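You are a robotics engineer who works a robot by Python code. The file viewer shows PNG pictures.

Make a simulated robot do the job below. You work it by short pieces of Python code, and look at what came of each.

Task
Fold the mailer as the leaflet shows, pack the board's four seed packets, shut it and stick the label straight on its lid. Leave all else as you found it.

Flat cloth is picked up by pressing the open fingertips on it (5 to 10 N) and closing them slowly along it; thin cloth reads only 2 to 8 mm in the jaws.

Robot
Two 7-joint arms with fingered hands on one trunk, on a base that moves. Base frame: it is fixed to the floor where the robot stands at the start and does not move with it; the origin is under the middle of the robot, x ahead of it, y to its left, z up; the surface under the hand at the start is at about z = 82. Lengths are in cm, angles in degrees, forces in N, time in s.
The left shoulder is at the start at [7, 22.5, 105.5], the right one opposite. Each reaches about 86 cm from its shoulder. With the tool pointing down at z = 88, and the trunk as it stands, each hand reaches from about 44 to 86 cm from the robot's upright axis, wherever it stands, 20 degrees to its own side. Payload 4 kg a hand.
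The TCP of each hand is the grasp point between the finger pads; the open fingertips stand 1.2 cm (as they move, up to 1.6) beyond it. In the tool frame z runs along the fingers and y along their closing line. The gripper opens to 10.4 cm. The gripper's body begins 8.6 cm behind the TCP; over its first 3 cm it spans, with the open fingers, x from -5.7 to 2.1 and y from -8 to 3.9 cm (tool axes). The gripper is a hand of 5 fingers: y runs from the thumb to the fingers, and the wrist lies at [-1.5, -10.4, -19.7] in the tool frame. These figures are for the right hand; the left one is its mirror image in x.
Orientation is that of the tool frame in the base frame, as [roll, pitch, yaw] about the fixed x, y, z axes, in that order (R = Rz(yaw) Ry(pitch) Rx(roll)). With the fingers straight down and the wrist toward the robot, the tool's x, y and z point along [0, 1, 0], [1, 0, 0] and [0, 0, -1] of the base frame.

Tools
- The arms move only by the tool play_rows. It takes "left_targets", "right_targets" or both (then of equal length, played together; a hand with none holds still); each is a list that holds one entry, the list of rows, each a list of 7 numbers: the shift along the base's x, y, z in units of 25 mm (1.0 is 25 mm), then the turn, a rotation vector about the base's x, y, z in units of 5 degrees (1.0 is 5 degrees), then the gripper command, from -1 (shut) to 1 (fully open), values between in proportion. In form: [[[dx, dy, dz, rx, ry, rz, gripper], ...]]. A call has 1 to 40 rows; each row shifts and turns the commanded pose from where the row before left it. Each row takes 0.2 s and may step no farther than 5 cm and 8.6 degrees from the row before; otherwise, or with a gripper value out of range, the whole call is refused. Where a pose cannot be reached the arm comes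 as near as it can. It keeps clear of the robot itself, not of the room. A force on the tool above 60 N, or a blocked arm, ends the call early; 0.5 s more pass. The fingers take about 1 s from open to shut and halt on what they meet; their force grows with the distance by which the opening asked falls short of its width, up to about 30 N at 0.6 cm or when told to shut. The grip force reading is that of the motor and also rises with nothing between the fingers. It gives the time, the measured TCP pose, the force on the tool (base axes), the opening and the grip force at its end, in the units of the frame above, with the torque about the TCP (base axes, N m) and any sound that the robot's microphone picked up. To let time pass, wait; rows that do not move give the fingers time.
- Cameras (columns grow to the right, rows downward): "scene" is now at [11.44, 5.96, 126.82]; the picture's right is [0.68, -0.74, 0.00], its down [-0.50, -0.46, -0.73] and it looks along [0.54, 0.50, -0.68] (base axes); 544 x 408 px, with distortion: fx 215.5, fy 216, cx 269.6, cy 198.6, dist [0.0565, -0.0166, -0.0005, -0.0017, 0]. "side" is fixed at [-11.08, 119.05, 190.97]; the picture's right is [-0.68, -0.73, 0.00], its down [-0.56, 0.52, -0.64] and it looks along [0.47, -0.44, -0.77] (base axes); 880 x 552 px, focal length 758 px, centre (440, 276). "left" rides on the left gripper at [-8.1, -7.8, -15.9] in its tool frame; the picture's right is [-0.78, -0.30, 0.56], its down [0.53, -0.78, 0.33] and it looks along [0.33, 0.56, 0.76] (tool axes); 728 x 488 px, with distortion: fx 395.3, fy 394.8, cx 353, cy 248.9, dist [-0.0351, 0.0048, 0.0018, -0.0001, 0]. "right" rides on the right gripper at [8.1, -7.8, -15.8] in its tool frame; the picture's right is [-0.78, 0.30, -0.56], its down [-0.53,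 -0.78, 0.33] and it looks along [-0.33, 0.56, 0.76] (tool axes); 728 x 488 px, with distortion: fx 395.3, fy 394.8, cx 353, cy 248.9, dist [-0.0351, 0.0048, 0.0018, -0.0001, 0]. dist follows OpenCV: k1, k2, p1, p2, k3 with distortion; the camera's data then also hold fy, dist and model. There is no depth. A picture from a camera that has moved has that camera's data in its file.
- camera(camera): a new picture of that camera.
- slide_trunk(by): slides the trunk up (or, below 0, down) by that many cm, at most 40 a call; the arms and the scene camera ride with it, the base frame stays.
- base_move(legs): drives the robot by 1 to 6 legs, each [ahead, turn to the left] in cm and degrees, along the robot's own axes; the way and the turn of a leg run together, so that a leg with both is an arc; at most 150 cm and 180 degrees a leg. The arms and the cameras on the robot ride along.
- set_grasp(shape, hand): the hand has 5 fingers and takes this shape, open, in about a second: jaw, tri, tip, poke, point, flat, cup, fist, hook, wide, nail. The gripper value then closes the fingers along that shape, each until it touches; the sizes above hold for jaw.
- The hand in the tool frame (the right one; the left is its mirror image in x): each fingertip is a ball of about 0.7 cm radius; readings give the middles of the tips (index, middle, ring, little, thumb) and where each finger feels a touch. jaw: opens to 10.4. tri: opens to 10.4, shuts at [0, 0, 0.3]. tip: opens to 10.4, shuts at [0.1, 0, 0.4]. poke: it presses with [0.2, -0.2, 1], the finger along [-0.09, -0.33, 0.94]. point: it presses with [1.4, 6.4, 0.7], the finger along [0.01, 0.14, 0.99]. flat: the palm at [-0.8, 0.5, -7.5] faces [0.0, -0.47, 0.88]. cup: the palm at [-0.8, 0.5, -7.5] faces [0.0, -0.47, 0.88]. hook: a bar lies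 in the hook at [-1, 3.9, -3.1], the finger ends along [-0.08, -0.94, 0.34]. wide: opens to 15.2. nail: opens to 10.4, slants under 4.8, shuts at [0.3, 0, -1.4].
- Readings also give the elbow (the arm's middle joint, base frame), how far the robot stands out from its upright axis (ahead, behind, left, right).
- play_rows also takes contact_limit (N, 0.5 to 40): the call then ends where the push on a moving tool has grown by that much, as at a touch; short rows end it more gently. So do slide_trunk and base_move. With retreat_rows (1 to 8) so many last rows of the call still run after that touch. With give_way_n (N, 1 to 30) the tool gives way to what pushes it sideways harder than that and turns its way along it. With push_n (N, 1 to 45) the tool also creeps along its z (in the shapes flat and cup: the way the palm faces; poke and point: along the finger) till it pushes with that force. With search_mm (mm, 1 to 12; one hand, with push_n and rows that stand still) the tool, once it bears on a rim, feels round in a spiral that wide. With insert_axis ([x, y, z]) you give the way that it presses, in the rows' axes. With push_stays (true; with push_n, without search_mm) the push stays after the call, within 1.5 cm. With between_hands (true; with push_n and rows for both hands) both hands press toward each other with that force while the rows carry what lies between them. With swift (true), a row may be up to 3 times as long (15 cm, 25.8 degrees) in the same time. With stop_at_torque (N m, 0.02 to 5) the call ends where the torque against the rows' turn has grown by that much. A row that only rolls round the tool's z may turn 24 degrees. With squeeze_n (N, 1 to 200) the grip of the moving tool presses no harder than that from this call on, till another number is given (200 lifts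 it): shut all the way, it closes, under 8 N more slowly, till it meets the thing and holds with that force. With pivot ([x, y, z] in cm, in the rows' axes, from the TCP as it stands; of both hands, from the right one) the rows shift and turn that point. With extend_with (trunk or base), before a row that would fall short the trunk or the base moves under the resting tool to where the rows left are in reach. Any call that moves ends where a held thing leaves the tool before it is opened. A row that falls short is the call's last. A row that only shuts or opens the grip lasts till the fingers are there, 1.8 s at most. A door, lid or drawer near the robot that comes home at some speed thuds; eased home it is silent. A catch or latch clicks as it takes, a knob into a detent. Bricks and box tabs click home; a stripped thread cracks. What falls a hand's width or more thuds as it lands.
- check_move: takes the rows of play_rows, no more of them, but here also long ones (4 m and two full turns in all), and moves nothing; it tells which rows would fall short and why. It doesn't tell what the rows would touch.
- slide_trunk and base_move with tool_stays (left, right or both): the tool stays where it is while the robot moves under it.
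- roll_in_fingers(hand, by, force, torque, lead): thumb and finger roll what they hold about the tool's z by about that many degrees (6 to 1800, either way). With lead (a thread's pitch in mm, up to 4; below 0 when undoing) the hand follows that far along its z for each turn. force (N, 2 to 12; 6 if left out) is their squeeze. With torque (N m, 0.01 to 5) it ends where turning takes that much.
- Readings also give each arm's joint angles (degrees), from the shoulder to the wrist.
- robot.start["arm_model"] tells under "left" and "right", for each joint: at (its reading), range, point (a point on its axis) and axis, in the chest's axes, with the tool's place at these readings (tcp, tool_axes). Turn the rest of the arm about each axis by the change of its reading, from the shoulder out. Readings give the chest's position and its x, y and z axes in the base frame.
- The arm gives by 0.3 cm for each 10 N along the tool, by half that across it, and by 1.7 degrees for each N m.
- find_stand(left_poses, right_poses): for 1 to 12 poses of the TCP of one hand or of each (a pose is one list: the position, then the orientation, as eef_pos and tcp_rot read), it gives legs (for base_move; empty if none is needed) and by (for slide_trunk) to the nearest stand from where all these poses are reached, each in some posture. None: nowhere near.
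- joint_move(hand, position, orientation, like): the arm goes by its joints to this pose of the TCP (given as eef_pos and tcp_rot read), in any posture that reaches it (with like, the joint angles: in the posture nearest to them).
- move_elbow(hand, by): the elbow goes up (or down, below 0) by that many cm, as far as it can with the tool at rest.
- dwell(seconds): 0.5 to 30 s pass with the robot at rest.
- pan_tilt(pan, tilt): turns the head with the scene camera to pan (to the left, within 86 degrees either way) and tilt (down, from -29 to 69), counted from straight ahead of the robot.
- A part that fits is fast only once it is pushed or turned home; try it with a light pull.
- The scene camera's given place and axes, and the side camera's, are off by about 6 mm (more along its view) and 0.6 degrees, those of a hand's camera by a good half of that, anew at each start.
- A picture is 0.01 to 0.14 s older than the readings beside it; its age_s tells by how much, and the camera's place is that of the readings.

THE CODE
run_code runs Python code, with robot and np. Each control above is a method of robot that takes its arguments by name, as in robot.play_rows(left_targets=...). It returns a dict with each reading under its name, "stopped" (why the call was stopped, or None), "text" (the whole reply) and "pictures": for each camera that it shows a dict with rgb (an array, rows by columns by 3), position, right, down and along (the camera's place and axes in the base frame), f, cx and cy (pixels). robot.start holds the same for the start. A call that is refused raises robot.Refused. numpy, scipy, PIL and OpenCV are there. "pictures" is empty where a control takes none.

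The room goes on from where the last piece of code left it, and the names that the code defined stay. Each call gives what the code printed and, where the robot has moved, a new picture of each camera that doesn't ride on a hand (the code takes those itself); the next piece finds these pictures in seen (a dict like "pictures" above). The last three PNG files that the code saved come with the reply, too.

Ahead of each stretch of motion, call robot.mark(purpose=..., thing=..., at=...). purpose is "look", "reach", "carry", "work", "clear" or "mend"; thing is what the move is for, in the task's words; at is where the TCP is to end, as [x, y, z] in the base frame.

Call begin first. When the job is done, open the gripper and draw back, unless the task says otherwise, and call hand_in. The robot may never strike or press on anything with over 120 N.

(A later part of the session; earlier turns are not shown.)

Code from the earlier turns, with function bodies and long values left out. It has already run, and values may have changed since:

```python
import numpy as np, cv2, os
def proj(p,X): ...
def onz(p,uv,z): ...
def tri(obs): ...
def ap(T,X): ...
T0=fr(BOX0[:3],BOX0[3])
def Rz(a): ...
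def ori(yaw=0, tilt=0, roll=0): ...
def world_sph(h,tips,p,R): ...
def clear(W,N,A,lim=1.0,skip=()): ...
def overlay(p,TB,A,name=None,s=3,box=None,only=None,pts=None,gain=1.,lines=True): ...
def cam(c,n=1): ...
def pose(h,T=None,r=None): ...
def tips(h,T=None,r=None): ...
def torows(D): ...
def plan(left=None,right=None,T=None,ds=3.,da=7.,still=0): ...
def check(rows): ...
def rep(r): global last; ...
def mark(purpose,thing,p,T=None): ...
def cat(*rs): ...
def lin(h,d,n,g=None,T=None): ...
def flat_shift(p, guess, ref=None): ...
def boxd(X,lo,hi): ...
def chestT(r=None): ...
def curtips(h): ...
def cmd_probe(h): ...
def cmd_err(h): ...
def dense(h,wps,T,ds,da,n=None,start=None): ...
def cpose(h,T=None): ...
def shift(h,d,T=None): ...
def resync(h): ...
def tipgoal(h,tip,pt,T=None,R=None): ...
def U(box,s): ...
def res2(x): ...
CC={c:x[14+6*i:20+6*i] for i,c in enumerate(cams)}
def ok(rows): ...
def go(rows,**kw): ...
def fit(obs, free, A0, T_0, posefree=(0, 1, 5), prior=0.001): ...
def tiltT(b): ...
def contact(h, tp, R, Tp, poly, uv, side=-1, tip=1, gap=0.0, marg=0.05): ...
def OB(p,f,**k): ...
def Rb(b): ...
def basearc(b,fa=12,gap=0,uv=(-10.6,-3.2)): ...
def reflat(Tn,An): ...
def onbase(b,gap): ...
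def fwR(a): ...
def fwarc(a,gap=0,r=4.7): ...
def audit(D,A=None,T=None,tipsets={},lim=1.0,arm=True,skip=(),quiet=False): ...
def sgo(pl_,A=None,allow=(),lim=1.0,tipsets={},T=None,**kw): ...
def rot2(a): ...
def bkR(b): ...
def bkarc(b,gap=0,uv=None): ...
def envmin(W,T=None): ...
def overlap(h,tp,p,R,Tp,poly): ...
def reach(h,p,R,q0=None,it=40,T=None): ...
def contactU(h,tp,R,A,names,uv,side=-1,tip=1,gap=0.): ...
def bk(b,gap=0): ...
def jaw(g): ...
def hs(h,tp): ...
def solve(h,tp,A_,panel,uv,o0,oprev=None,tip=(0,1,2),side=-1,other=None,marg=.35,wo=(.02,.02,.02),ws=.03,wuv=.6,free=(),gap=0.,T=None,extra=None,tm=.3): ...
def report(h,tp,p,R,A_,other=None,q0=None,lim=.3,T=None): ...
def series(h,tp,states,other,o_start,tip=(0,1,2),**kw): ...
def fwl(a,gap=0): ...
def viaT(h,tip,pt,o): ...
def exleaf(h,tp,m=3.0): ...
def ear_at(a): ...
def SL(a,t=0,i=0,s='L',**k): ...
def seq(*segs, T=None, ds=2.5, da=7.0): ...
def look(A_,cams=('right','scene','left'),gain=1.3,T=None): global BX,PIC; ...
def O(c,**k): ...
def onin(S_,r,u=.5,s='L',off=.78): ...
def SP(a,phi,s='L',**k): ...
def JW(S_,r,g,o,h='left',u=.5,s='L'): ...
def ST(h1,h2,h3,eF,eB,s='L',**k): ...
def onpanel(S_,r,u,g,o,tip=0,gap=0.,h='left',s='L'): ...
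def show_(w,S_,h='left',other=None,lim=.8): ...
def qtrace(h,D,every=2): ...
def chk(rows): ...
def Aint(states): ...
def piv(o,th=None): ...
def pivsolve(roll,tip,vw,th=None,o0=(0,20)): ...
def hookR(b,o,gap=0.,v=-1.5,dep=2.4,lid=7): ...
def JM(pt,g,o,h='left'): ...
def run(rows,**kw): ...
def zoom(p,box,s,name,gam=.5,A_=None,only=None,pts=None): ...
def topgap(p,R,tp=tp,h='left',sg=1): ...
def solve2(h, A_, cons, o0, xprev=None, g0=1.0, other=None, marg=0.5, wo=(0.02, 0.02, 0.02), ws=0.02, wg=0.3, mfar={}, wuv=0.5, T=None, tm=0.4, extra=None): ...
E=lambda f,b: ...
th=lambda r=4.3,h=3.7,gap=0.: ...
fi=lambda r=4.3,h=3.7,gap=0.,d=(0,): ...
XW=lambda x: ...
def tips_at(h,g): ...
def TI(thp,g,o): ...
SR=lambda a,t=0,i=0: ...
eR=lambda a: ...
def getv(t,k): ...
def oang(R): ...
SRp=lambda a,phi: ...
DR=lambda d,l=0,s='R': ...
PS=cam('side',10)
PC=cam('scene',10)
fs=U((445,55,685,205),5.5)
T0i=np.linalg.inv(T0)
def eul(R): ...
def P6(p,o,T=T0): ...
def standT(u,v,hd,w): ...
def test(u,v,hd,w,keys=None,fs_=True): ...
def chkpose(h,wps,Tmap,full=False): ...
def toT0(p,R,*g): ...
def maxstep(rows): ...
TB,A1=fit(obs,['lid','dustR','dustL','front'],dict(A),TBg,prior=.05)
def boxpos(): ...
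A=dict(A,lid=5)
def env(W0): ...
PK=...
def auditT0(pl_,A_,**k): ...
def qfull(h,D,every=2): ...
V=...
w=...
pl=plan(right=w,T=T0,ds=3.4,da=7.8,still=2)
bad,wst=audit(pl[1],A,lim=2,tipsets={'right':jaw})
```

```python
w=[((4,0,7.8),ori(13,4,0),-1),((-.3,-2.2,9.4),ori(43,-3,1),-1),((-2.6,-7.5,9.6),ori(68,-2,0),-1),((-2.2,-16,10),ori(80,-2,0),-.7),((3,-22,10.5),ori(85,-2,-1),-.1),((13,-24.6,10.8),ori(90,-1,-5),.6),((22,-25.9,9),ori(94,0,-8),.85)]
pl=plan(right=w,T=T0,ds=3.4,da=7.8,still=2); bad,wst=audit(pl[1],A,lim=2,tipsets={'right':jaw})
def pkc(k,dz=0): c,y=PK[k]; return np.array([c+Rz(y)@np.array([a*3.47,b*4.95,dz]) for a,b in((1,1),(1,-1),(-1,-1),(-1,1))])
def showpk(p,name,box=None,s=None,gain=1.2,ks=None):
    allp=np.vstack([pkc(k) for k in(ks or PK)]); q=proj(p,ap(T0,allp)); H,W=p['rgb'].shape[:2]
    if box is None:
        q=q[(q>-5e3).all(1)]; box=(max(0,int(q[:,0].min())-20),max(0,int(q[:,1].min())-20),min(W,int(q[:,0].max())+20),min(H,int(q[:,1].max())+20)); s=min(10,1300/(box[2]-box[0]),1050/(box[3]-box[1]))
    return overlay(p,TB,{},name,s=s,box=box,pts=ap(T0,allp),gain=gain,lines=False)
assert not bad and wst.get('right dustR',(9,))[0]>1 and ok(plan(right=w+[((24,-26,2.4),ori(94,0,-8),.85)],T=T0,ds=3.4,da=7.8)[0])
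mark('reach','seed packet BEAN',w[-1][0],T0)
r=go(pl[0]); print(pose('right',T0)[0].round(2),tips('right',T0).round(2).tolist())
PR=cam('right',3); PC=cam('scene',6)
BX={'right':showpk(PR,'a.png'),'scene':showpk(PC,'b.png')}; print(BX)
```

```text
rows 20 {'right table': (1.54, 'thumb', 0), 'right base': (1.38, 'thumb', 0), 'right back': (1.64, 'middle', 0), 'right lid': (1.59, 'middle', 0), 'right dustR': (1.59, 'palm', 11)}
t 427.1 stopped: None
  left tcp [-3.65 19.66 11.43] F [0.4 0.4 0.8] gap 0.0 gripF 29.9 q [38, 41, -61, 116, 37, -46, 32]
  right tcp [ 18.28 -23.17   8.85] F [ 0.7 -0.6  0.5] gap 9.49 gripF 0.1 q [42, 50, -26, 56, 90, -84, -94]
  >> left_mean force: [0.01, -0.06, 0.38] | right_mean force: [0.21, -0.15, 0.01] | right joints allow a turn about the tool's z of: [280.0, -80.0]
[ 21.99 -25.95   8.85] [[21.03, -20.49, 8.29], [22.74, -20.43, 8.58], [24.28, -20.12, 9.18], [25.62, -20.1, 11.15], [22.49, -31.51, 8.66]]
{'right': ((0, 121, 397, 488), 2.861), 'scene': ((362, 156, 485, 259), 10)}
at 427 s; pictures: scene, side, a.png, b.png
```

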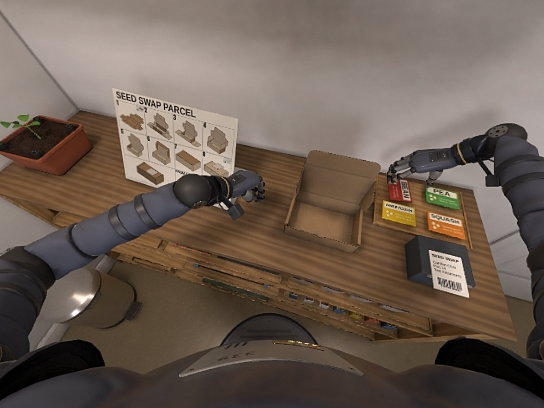

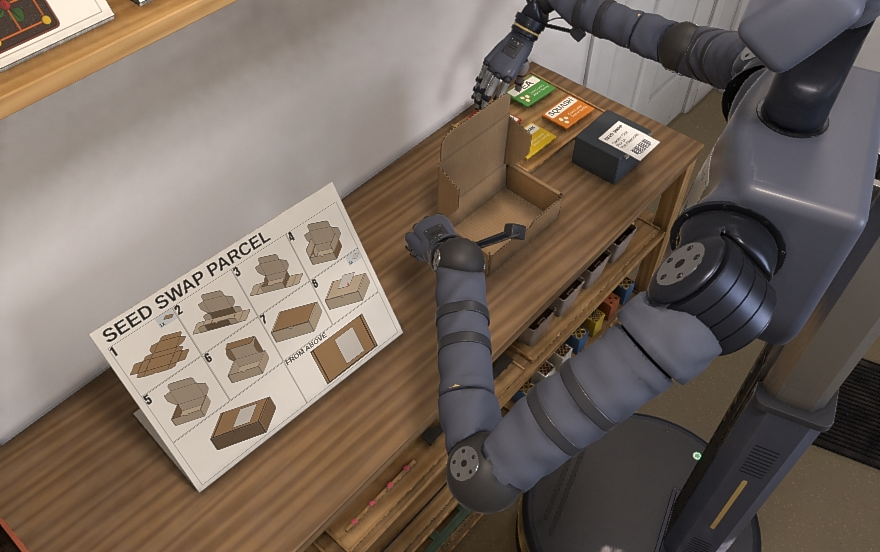

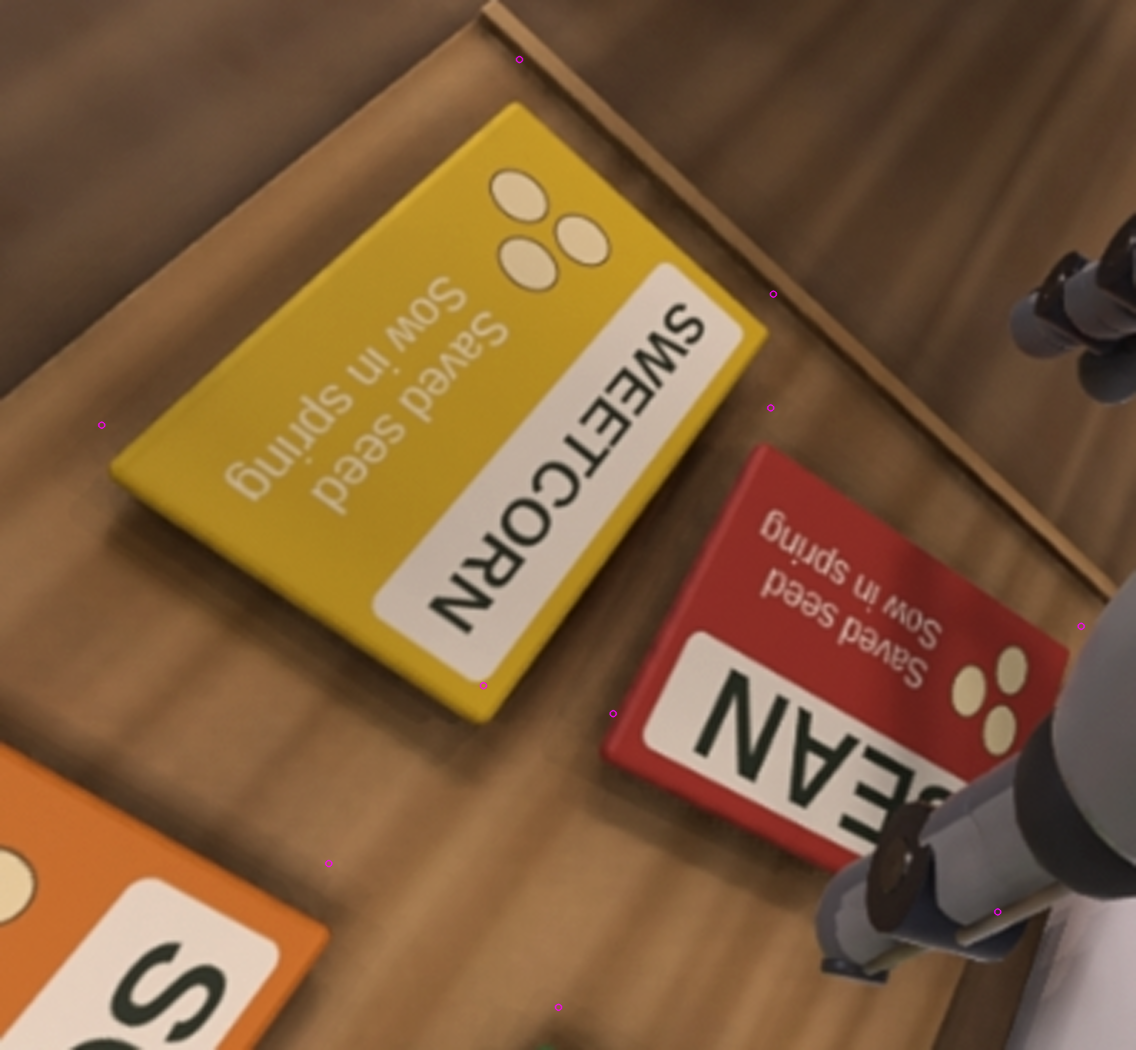

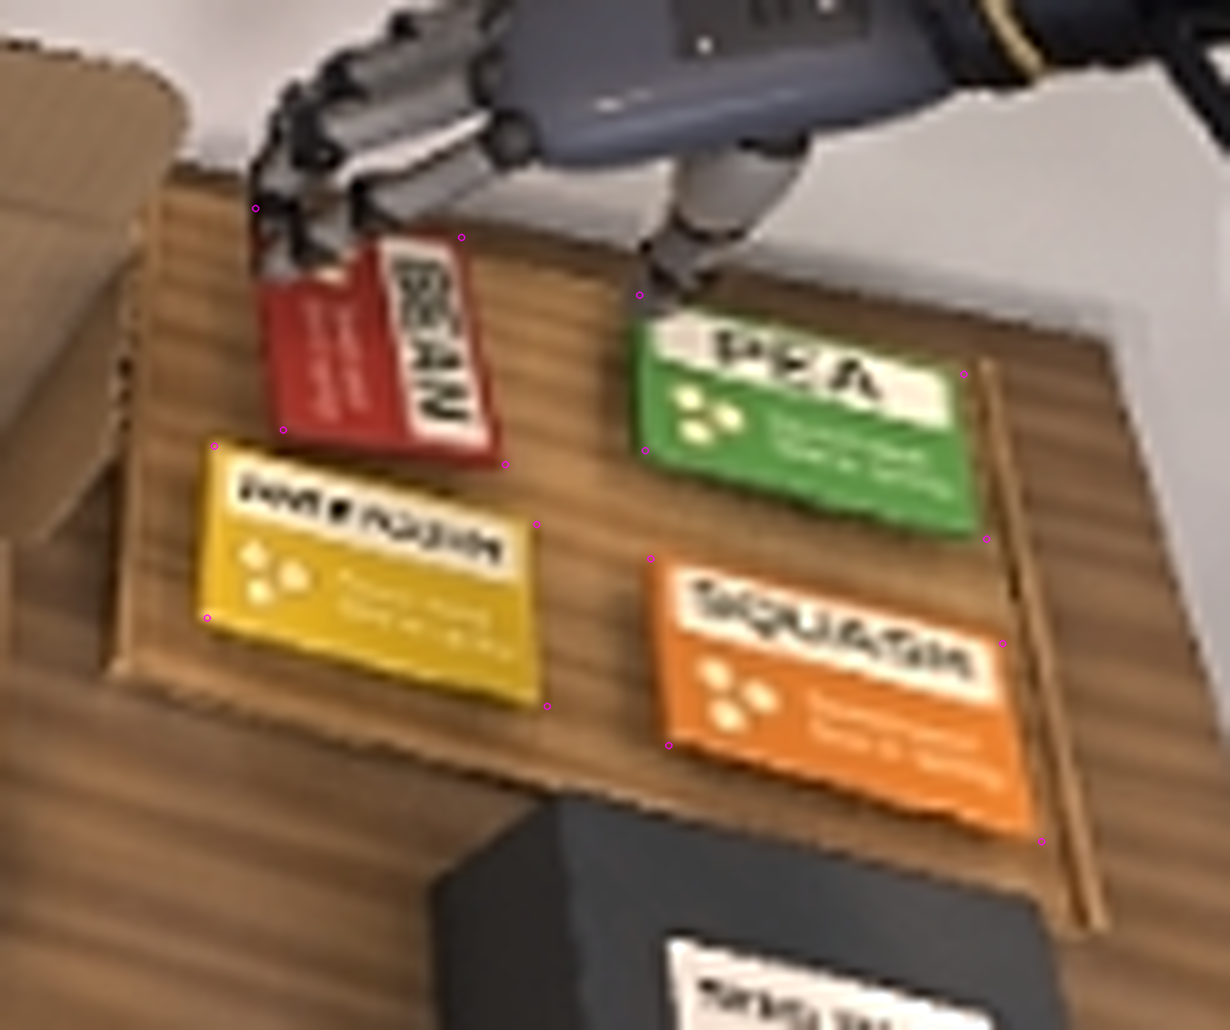

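```python
fr=U(*BX['right']); fc2=U(*BX['scene'])
def tri3(L):
    X,res=tri(L); return ap(T0i,X).round(2).tolist(),[r_.tolist() for r_ in res]
print('corn NL',tri3([(PR,fr(517,103)),(PC,fc2(200,617))]))
print('corn NR',tri3([(PR,fr(113,465)),(PC,fc2(543,700))]))
print('corn FL',tri3([(PR,fr(768,330)),(PC,fc2(207,441)),(PS,fs(317,483))]))
print('corn FR',tri3([(PR,fr(485,718)),(PC,fc2(533,519)),(PS,fs(477,368))]))
print('bean NL',tri3([(PR,fr(765,445)),(PC,fc2(276,432)),(PS,fs(322,441))]))
print('bean NR',tri3([(PR,fr(606,748)),(PC,fc2(500,460)),(PS,fs(420,350))]))
print('bean FL',tri3([(PR,fr(1071,652)),(PS,fs(124,345))]))
print('squash FL',tri3([(PR,fr(329,930)),(PC,fc2(648,555)),(PS,fs(535,325))]))
for wz in(1.6,2.0,2.5):
    z=ap(T0,(0,0,wz))[2]; Q=np.array([ap(T0i,onz(PR,fr(*x),z)) for x in((768,330),(485,718),(113,465),(517,103))]); print(wz,Q[:,:2].round(2).tolist(),np.linalg.norm(Q-np.roll(Q,1,0),axis=1).round(2))
overlay(PR,TB,{},'a.png',s=3,box=(200,150,480,488),pts=ap(T0,tips('right',T0)),lines=False,gain=1.3); print(CC)
```

```text
corn NL ([11.26, -20.61, 1.59], [[1.1, 0.1], [0.1, 0.2]])
corn NR ([10.84, -30.56, 1.98], [[1.7, -0.2], [0.2, 0.2]])
corn FL ([18.14, -21.0, 1.92], [[0.5, -1.7], [0.9, 0.5], [-1.2, 0.3]])
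corn FR ([17.69, -30.88, 2.03], [[-0.2, -1.2], [0.4, 0.4], [-0.8, -0.2]])
bean NL ([19.51, -23.26, 1.75], [[-0.2, -1.3], [0.8, -0.1], [-0.7, 0.7]])
bean NR ([19.97, -30.19, 1.98], [[2.0, -1.4], [0.8, 0.4], [-0.6, 0.4]])
bean FL ([29.14, -22.7, 2.01], [[-0.8, -0.3], [-0.2, -0.2]])
squash FL ([17.52, -34.55, 1.9], [[0.2, -2.5], [1.1, 0.1], [-0.9, 0.5]])
1.6 [[18.26, -20.92], [17.84, -30.85], [10.77, -30.53], [11.22, -20.66]] [7.04 9.93 7.07 9.88]
2.0 [[18.15, -21.18], [17.74, -30.92], [10.81, -30.6], [11.24, -20.92]] [6.91 9.75 6.94 9.69]
2.5 [[18.02, -21.49], [17.62, -31.0], [10.85, -30.7], [11.27, -21.24]] [6.75 9.52 6.78 9.47]
{'side': array([-0.05694131, -0.14430914,  0.46863401,  0.01537732, -0.08392512,
       -0.02377018]), 'left': array([ 0.00829734,  0.10936418, -0.20496855,  0.25680367, -0.00345987,
        0.08193013]), 'right': array([-0.07352559,  0.19432165, -0.0269165 , -0.22232171, -0.0953255 ,
       -0.14955673]), 'scene': array([ 0.07427453, -0.11994618,  0.51671125,  0.04699383, -0.13340081,
       -0.10341118])}
at 427 s; pictures: a.png
```

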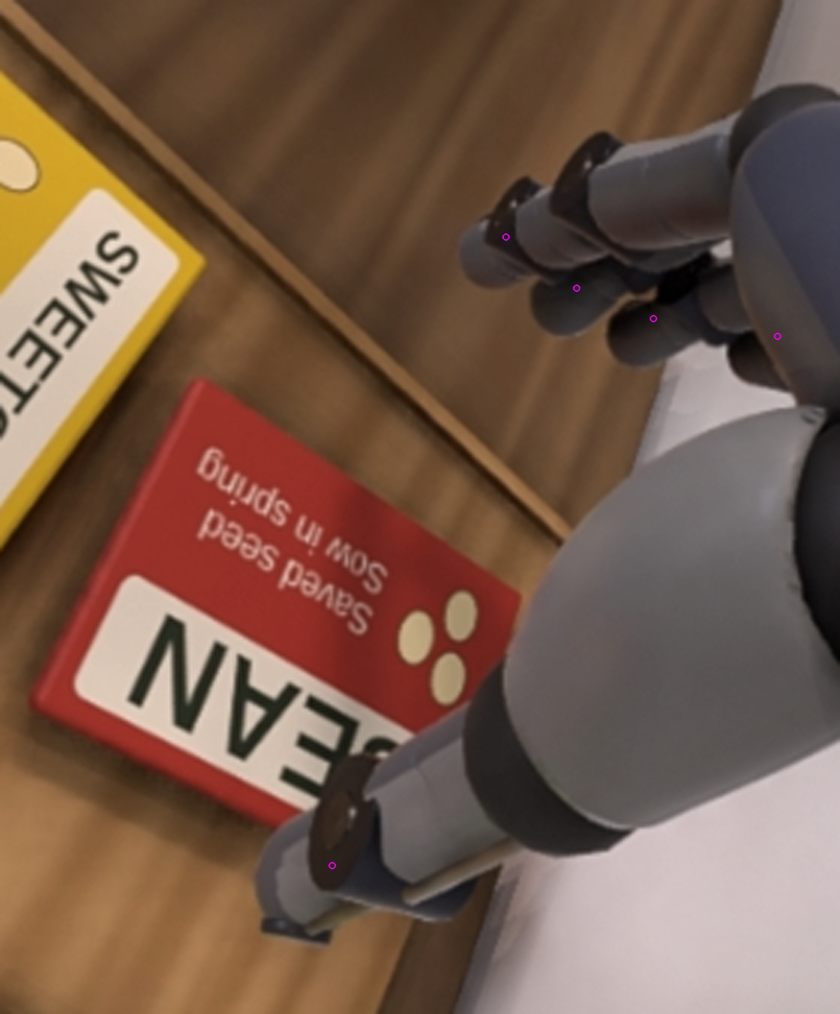

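```python
PK={'BEAN':(np.array([24.6,-26.45,1.9]),93.6),'PEA':(np.array([24.9,-39.9,1.9]),-4.3),'CORN':(np.array([14.5,-25.8,1.9]),-2.2),'SQUASH':(np.array([13.8,-39.25,1.9]),-2)}
Rg=ori(93.6,0,-4); pg=np.array([24.3,-26.45,1.8])
pl=plan(right=[(pg+(-.2,0,3),Rg,.8),(pg+(0,0,1.2),Rg,.8)],T=T0,ds=2.2); bad,wst=audit(pl[1],A,lim=1.2,tipsets={'right':jaw}); print(chk(cat(pl[0],lin('right',(0,0,-1.6),2,.8,T0))))
mark('reach','seed packet BEAN',pg,T0)
r=go(pl[0]); r=run(lin('right',(0,0,-1.3),6,T=T0),contact_limit=2.5); print(pose('right',T0)[0].round(2),tips('right',T0).round(2).tolist())
PR=cam('right',3); print(showpk(PR,'a.png',ks=['BEAN'],box=(150,120,520,488),s=3))
```

```text
rows 3 {'right board': (0.85, 'index', 3)}
every row is in reach
t 428.2 stopped: None
  left tcp [-3.65 19.68 11.43] F [ 0.3  0.3 -0.6] gap 0.0 gripF 30.1 q [38, 41, -61, 116, 37, -46, 32]
  right tcp [ 20.66 -23.69   2.68] F [-0.2  0.1  0. ] gap 9.27 gripF 0.0 q [55, 38, -31, 22, 84, -84, -110]
  >> right joints allow a turn about the tool's z of: [220.0, 0.0]
t 430.0 stopped: stopped in row 6 (right hand): the force on the tool changed by as much as was asked; the commanded pose now lies on the row's line, as far along as the tool got
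  left tcp [-3.67 19.64 11.43] F [ 0.8 -0.4  0.4] gap 0.0 gripF 30.6 q [38, 41, -61, 116, 37, -46, 32]
  right tcp [ 20.54 -23.65   1.92] F [0.2 0.3 0.1] gap 9.19 gripF 0.0 q [56, 36, -31, 18, 84, -84, -113]
  >> right_touch: [-, [-0.59, 5.58, 1.15], -, -, -] | right joints allow a turn about the tool's z of: [220.0, 0.0] | stopped in row 6 (right hand): the force on the tool changed by as much as was asked; the commanded pose now lies on the row's line, as far along as the tool got
[ 24.24 -26.48   1.92] [[23.37, -21.21, 1.45], [25.07, -21.06, 1.58], [26.7, -20.71, 2.05], [28.04, -21.11, 3.76], [24.42, -31.97, 1.73]]
((150, 120, 520, 488), 3)
at 430 s; pictures: scene, side, a.png
```

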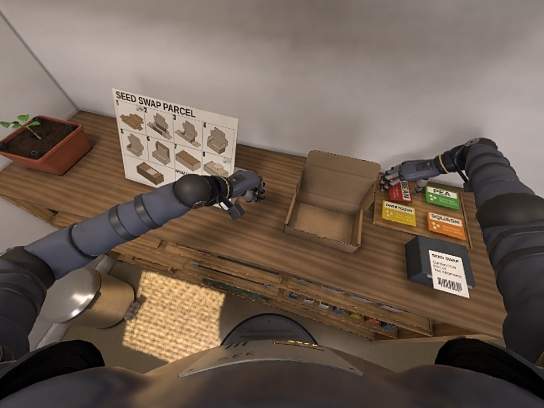

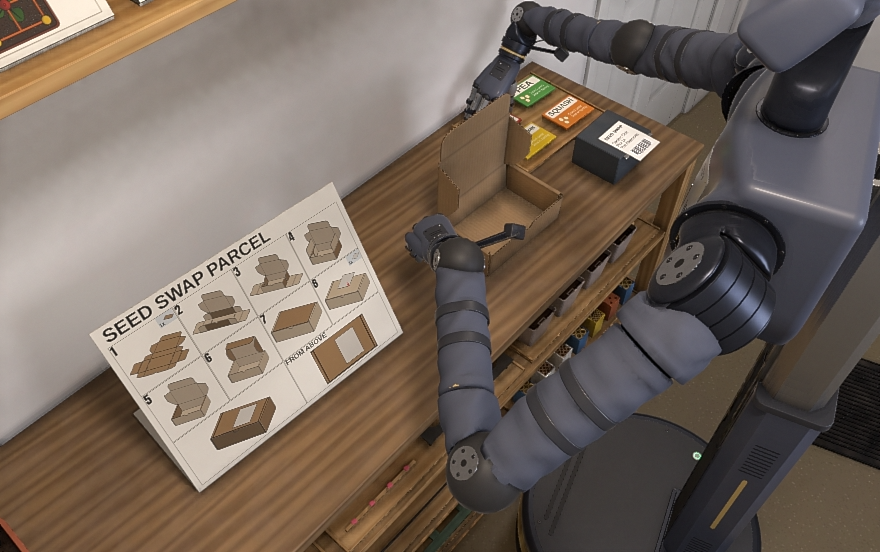

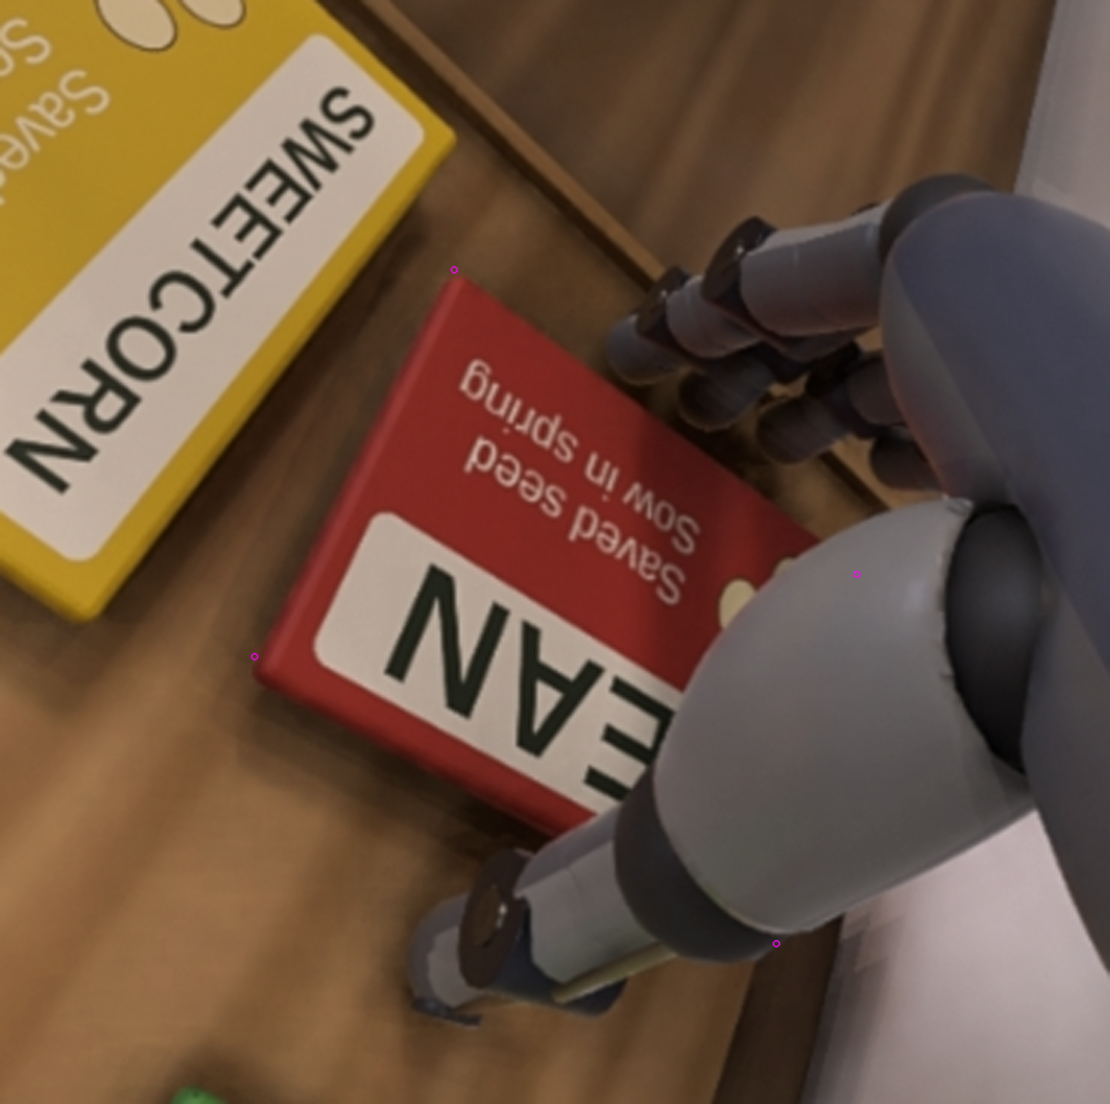

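```python
mark('reach','seed packet BEAN',pg+(0,0,.2),T0)
r=run(cat(lin('right',(0,0,.12),1,g=.6,T=T0),lin('right',(0,0,0),1,g=-1)),squeeze_n=10); print(tips('right',T0).round(2).tolist())
mark('carry','seed packet BEAN',(23.5,-26.3,5.5),T0)
r=go(plan(right=[((24.2,-26.45,3.2),Rg),((23.5,-26.3,5.5),Rg)],T=T0,ds=1.3)[0]); print(tips('right',T0).round(2).tolist())
PR=cam('right',3); print(showpk(PR,'a.png',ks=['BEAN'],box=(150,120,520,488),s=3))
```

```text
t 431.3 stopped: None
  left tcp [-3.66 19.67 11.44] F [-0.2  0.1 -0.6] gap 0.0 gripF 30.4 q [38, 41, -61, 116, 37, -46, 32]
  right tcp [ 20.63 -23.58   2.  ] F [-0.2  0.   1. ] gap 7.97 gripF 0.0 q [56, 37, -31, 19, 84, -84, -112]
  >> right joints allow a turn about the tool's z of: [220.0, 0.0]
[[23.36, -21.39, 1.49], [25.2, -22.41, 1.64], [26.79, -22.44, 2.14], [28.16, -22.53, 3.47], [24.76, -31.4, 1.77]]
t 432.8 stopped: None
  left tcp [-3.67 19.65 11.45] F [ 0.1 -0.1  0.4] gap 0.0 gripF 30.2 q [38, 41, -61, 116, 38, -46, 32]
  right tcp [ 19.75 -23.54   5.5 ] F [-0.5 -0.4  0.1] gap 6.24 gripF 9.7 q [49, 43, -28, 38, 85, -86, -101]
  >> right_touch: [[0.77, 3.96, -0.92], [-1.01, 3.66, -1.19], -, [-4.2, 3.23, -1.72], [0.02, -3.29, -0.01]] | right joints allow a turn about the tool's z of: [230.0, -10.0]
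[[22.59, -22.31, 4.97], [24.31, -23.43, 5.23], [25.98, -22.83, 5.69], [27.35, -22.36, 6.9], [23.61, -30.14, 5.12]]
((150, 120, 520, 488), 3)
at 433 s; pictures: scene, side, a.png
```

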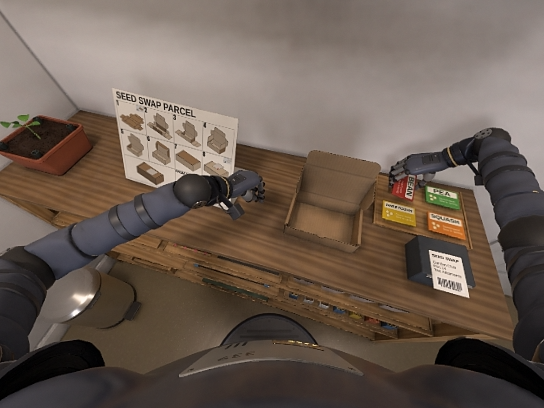

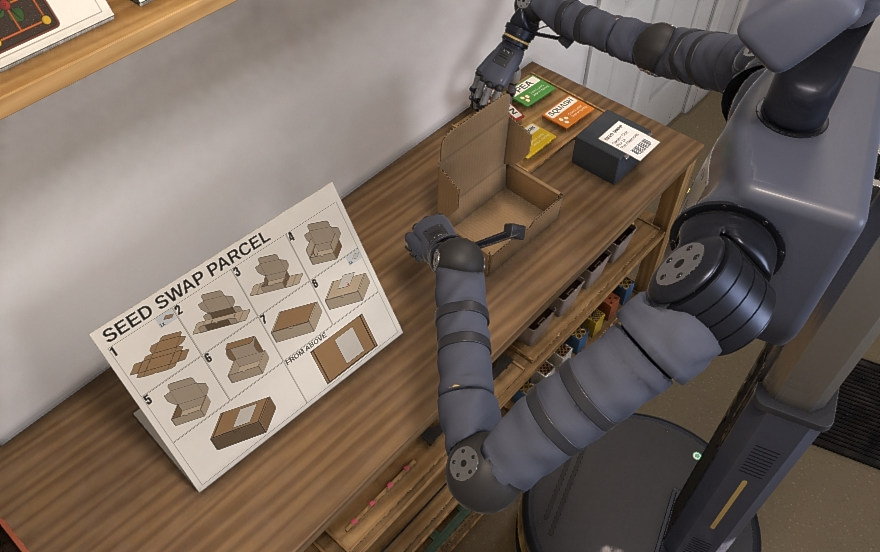

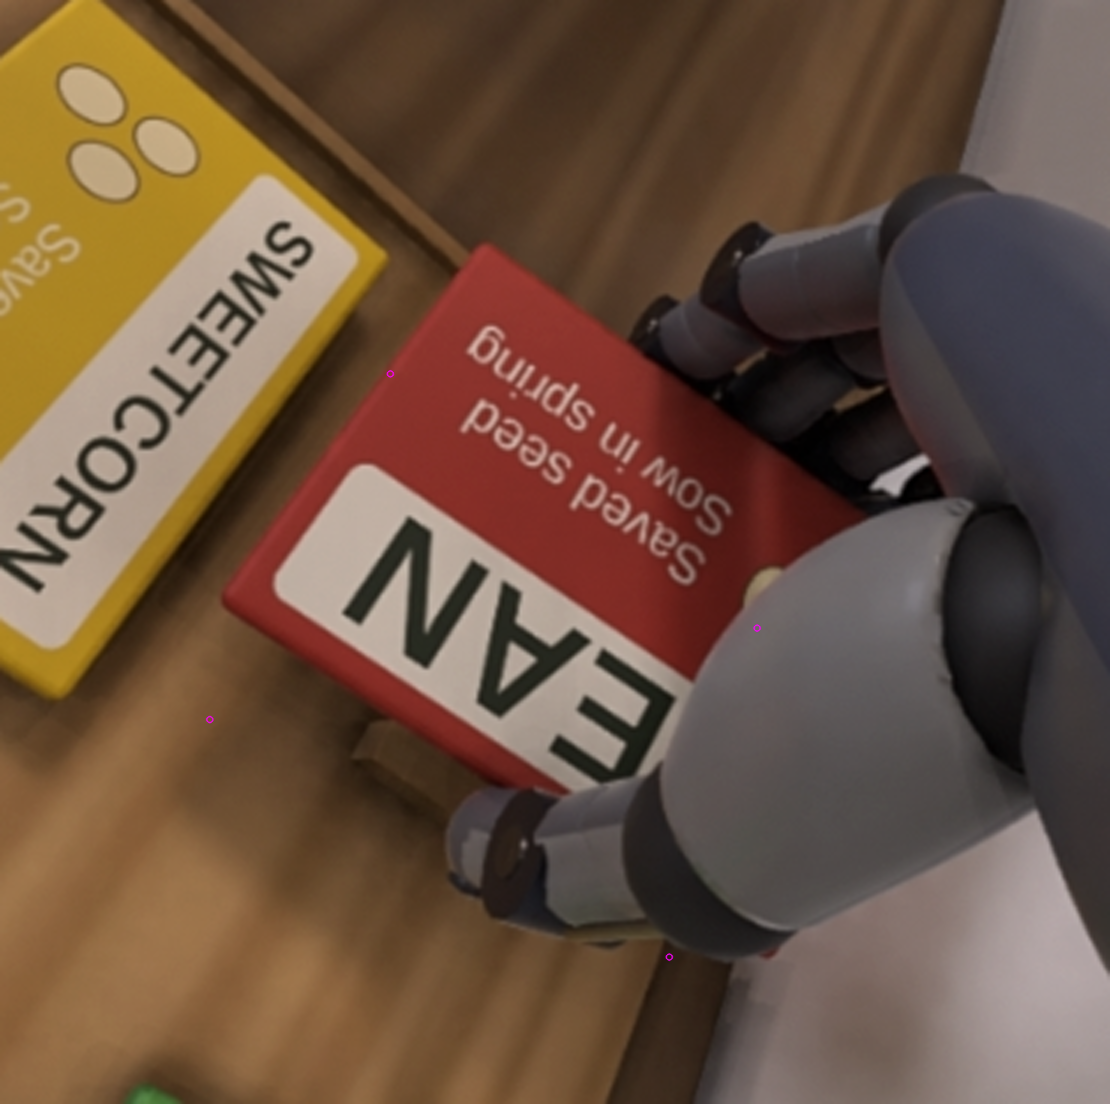

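```python
del PK['BEAN']
look(A,cams=('side','scene','left'))
def inbox(p,o,*g): return toT0(np.array(p,float),ori(*o),*g)
w=[((21.5,-26,8.5),ori(94,0,-6)),((13,-24.6,10.3),ori(90,-1,-5)),((2.6,-22.5,10.5),ori(85,-2,-2)),((-2.6,-17,10.2),ori(80,-2,-1)),((-3.2,-8,9.9),ori(68,-2,-1)),((-.8,-2.6,9.6),ori(41,-2,-2)),inbox((-.9,0,8),(9,0,-3)),inbox((-.3,0,5),(0,0,-3)),inbox((-.3,0,2.4),(0,0,-3))]
pl=plan(right=w,T=T0,ds=3.,da=6.5); qfull('right',pl[1],3); print(audit(pl[1],A,lim=1.6)[0],chk(pl[0]),maxstep(pl[0]))
print(clear(*world_sph('right',jaw(.75),np.array([-.3,0,1.7]),ori(0,0,-3)),A,1.5))
```

```text
{'side': ((418, 74, 576, 290), 5.093), 'scene': ((268, 132, 397, 267), 6), 'left': ((280, 0, 728, 351), 2.902)}
   [49, 43, -28, 38, 86, -86, -101] elb [ -6. -34.  30.] 0.0
   [28, 57, -21, 76, 94, -80, -81] elb [-14. -42.  29.] 0.0
   [5, 70, -13, 100, 100, -66, -66] elb [-20. -47.  33.] 0.0
   [-20, 82, -2, 119, 98, -48, -50] elb [-22. -50.  39.] 0.0
   [-3, 70, -19, 130, 69, -53, -17] elb [-22. -47.  33.] 0.0
   [8, 54, -29, 133, 44, -68, 10] elb [-20. -42.  25.] 0.0
   [13, 42, -35, 132, 25, -81, 30] elb [-19. -37.  20.] 0.0
   [14, 35, -38, 129, 10, -90, 45] elb [-19. -33.  18.] 0.0
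   [14, 27, -40, 120, -3, -95, 58] elb [-19. -29.  16.] 0.0
rows 25 {'right front': (1.06, 'thumb', 25), 'right lid': (1.29, 'middle', 24), 'right table': (1.4, 'index', 25), 'right base': (1.24, 'index', 25), 'right back': (1.29, 'middle', 25)}
[] every row is in reach [('right_targets', 3.0, 6.4, 25)]
{'base': (0.66, 'index'), 'front': (0.15, 'thumb'), 'back': (0.19, 'middle'), 'lid': (0.49, 'middle')}
at 433 s; pictures: scene, side, a.png, b.png, c.png
```

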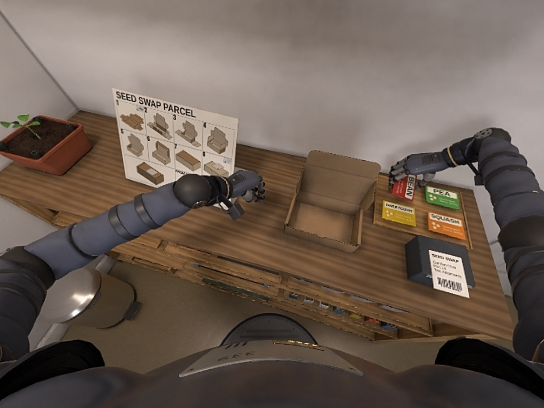

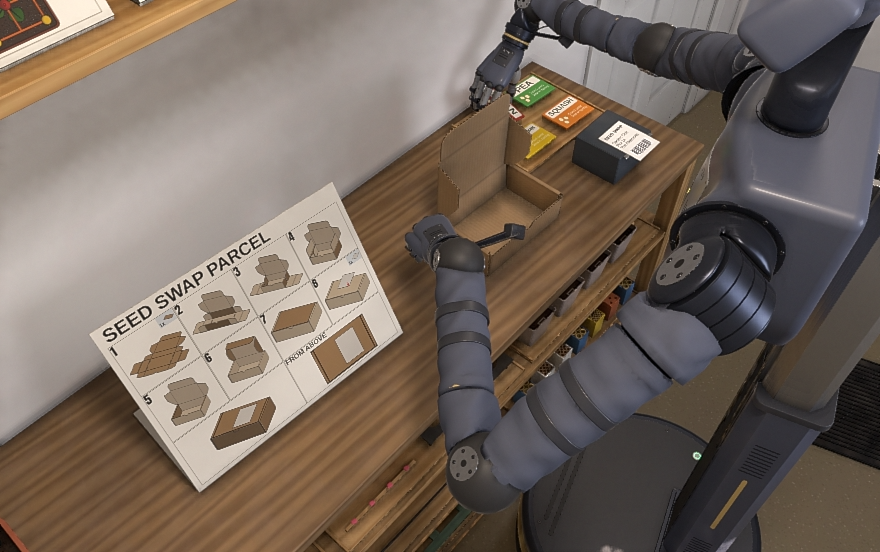

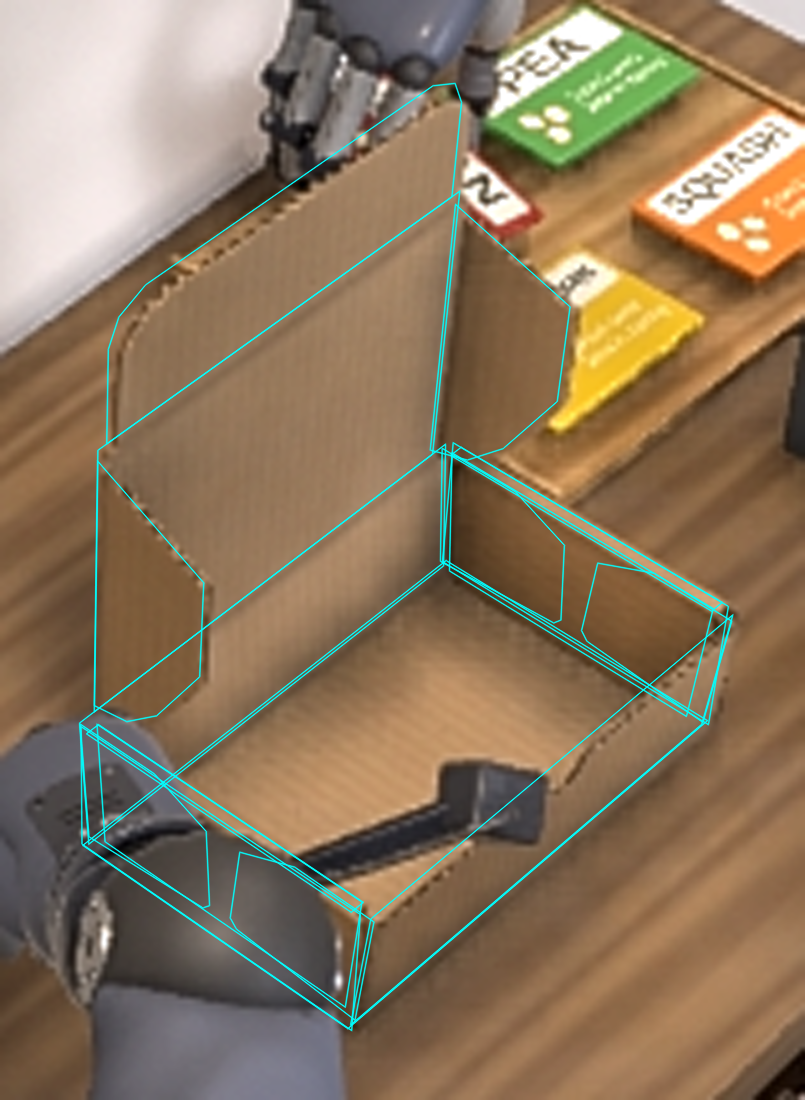

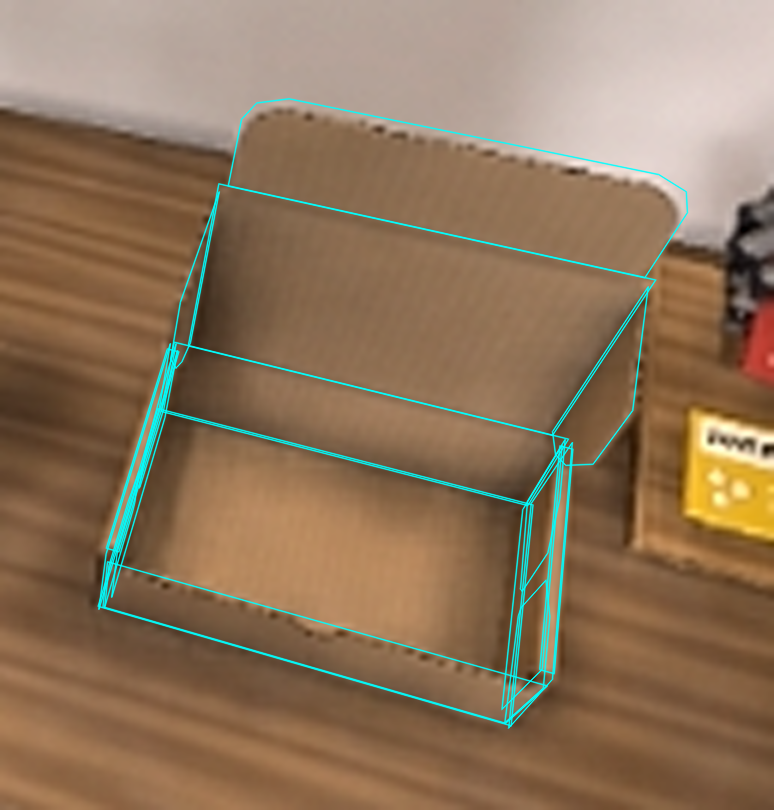

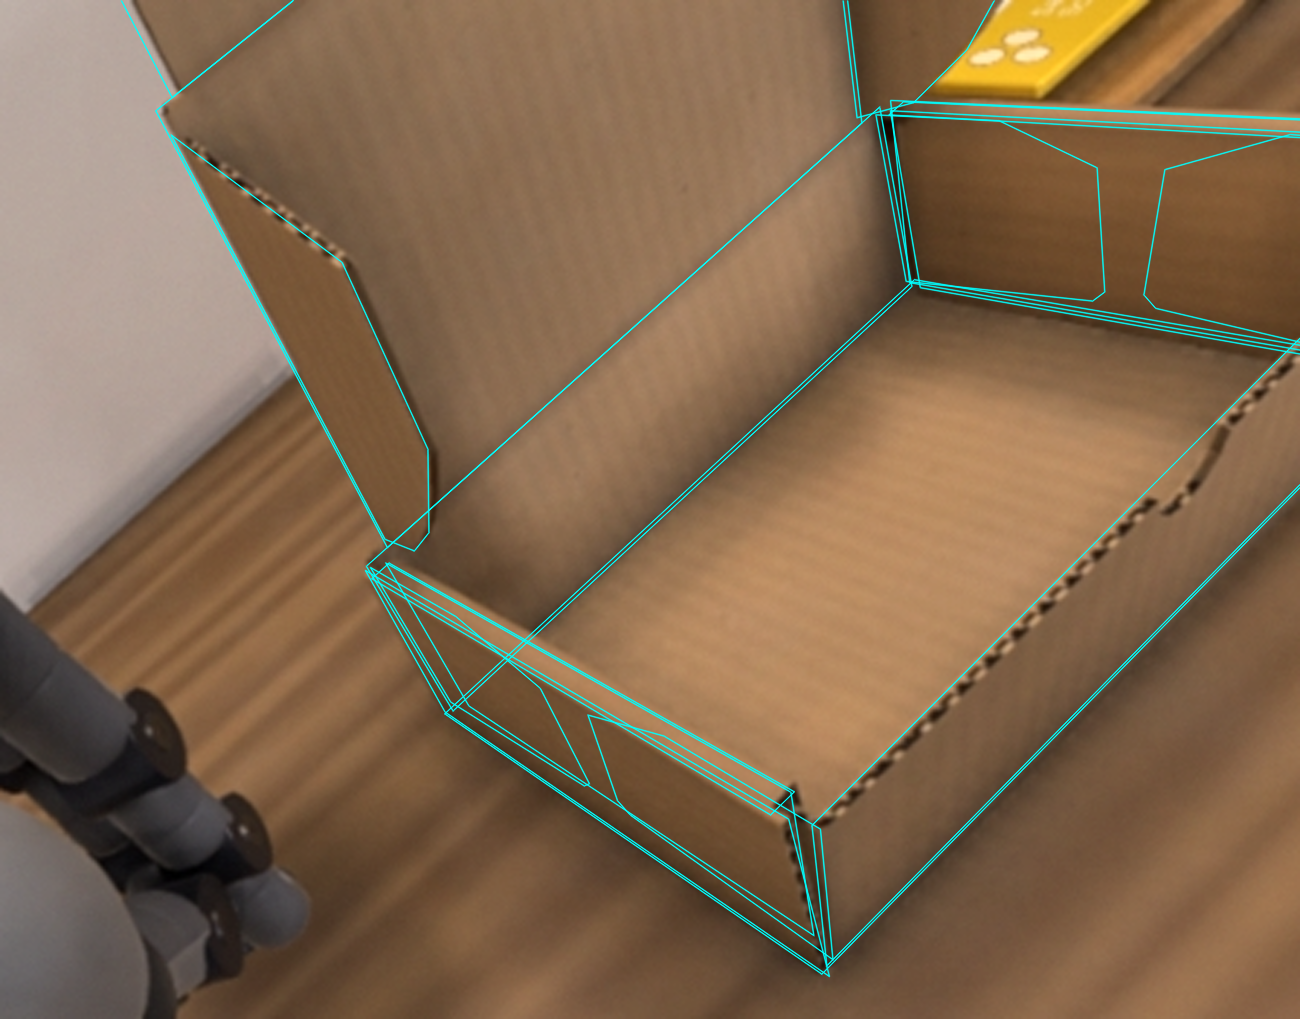

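```python
w[-1]=inbox((-.3,0,1.65),(0,0,-3))
mark('carry','seed packet BEAN',(-.3,0,1.65))
r=sgo(plan(right=w,T=T0,ds=3.,da=6.5),A,lim=1.0); print(tips('right',TB).round(2).tolist())
PR=cam('right',1); overlay(PR,TB,A,'a.png',gain=1.4)
assert r['stopped'] is None and r['right_finger_gap']>5
mark('clear','seed packet BEAN',(-.3,0,1.65))
r=run(lin('right',(0,0,0),1,g=.68)); print(tips('right',TB).round(2).tolist())
PR=cam('right',3); overlay(PR,TB,A,'b.png',gain=1.4); overlay(cam('left',3),TB,A,'c.png',gain=1.4)
```

```text
rows 26 {'right table': (0.65, 'index', 26), 'right base': (0.49, 'index', 26), 'right front': (0.99, 'thumb', 26)}
t 438.5 stopped: None
  left tcp [-3.68 19.65 11.46] F [-1.3 -0.   0.4] gap 0.0 gripF 30.0 q [38, 41, -61, 116, 37, -46, 31]
  right tcp [-0.33  0.12  1.71] F [ 0.5 -0.4  0.9] gap 5.55 gripF 9.7 q [7, 22, -34, 115, -8, -88, 52]
  >> right_touch: [[0.78, 3.93, -1.11], [-1.02, 3.59, -1.38], -, [-4.3, 3.13, -2.07], [0.1, -3.45, 0.07]] | right joints allow a turn about the tool's z of: [60.0, -250.0]
[[3.61, 0.7, 1.2], [2.4, -0.93, 1.48], [2.66, -2.67, 1.79], [3.23, -4.1, 3.19], [-4.18, 0.15, 1.5]]
t 439.8 stopped: None
  left tcp [-3.66 19.67 11.44] F [ 0.1 -0.1  0.3] gap 0.0 gripF 29.7 q [38, 41, -61, 116, 37, -46, 31]
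  right tcp [-0.32  0.1   1.7 ] F [ 0.5  0.1 -0.2] gap 8.95 gripF 0.1 q [6, 22, -34, 115, -8, -88, 52]
  >> left_mean force: [0.22, -0.06, -0.15] | right_mean force: [0.01, 0.14, 0.33] | right joints allow a turn about the tool's z of: [60.0, -250.0]
[[4.71, 0.73, 1.16], [4.63, -0.97, 1.29], [4.82, -2.61, 1.69], [4.9, -4.1, 3.37], [-5.52, -0.03, 1.48]]
at 440 s; pictures: scene, side, a.png, b.png, c.png
```

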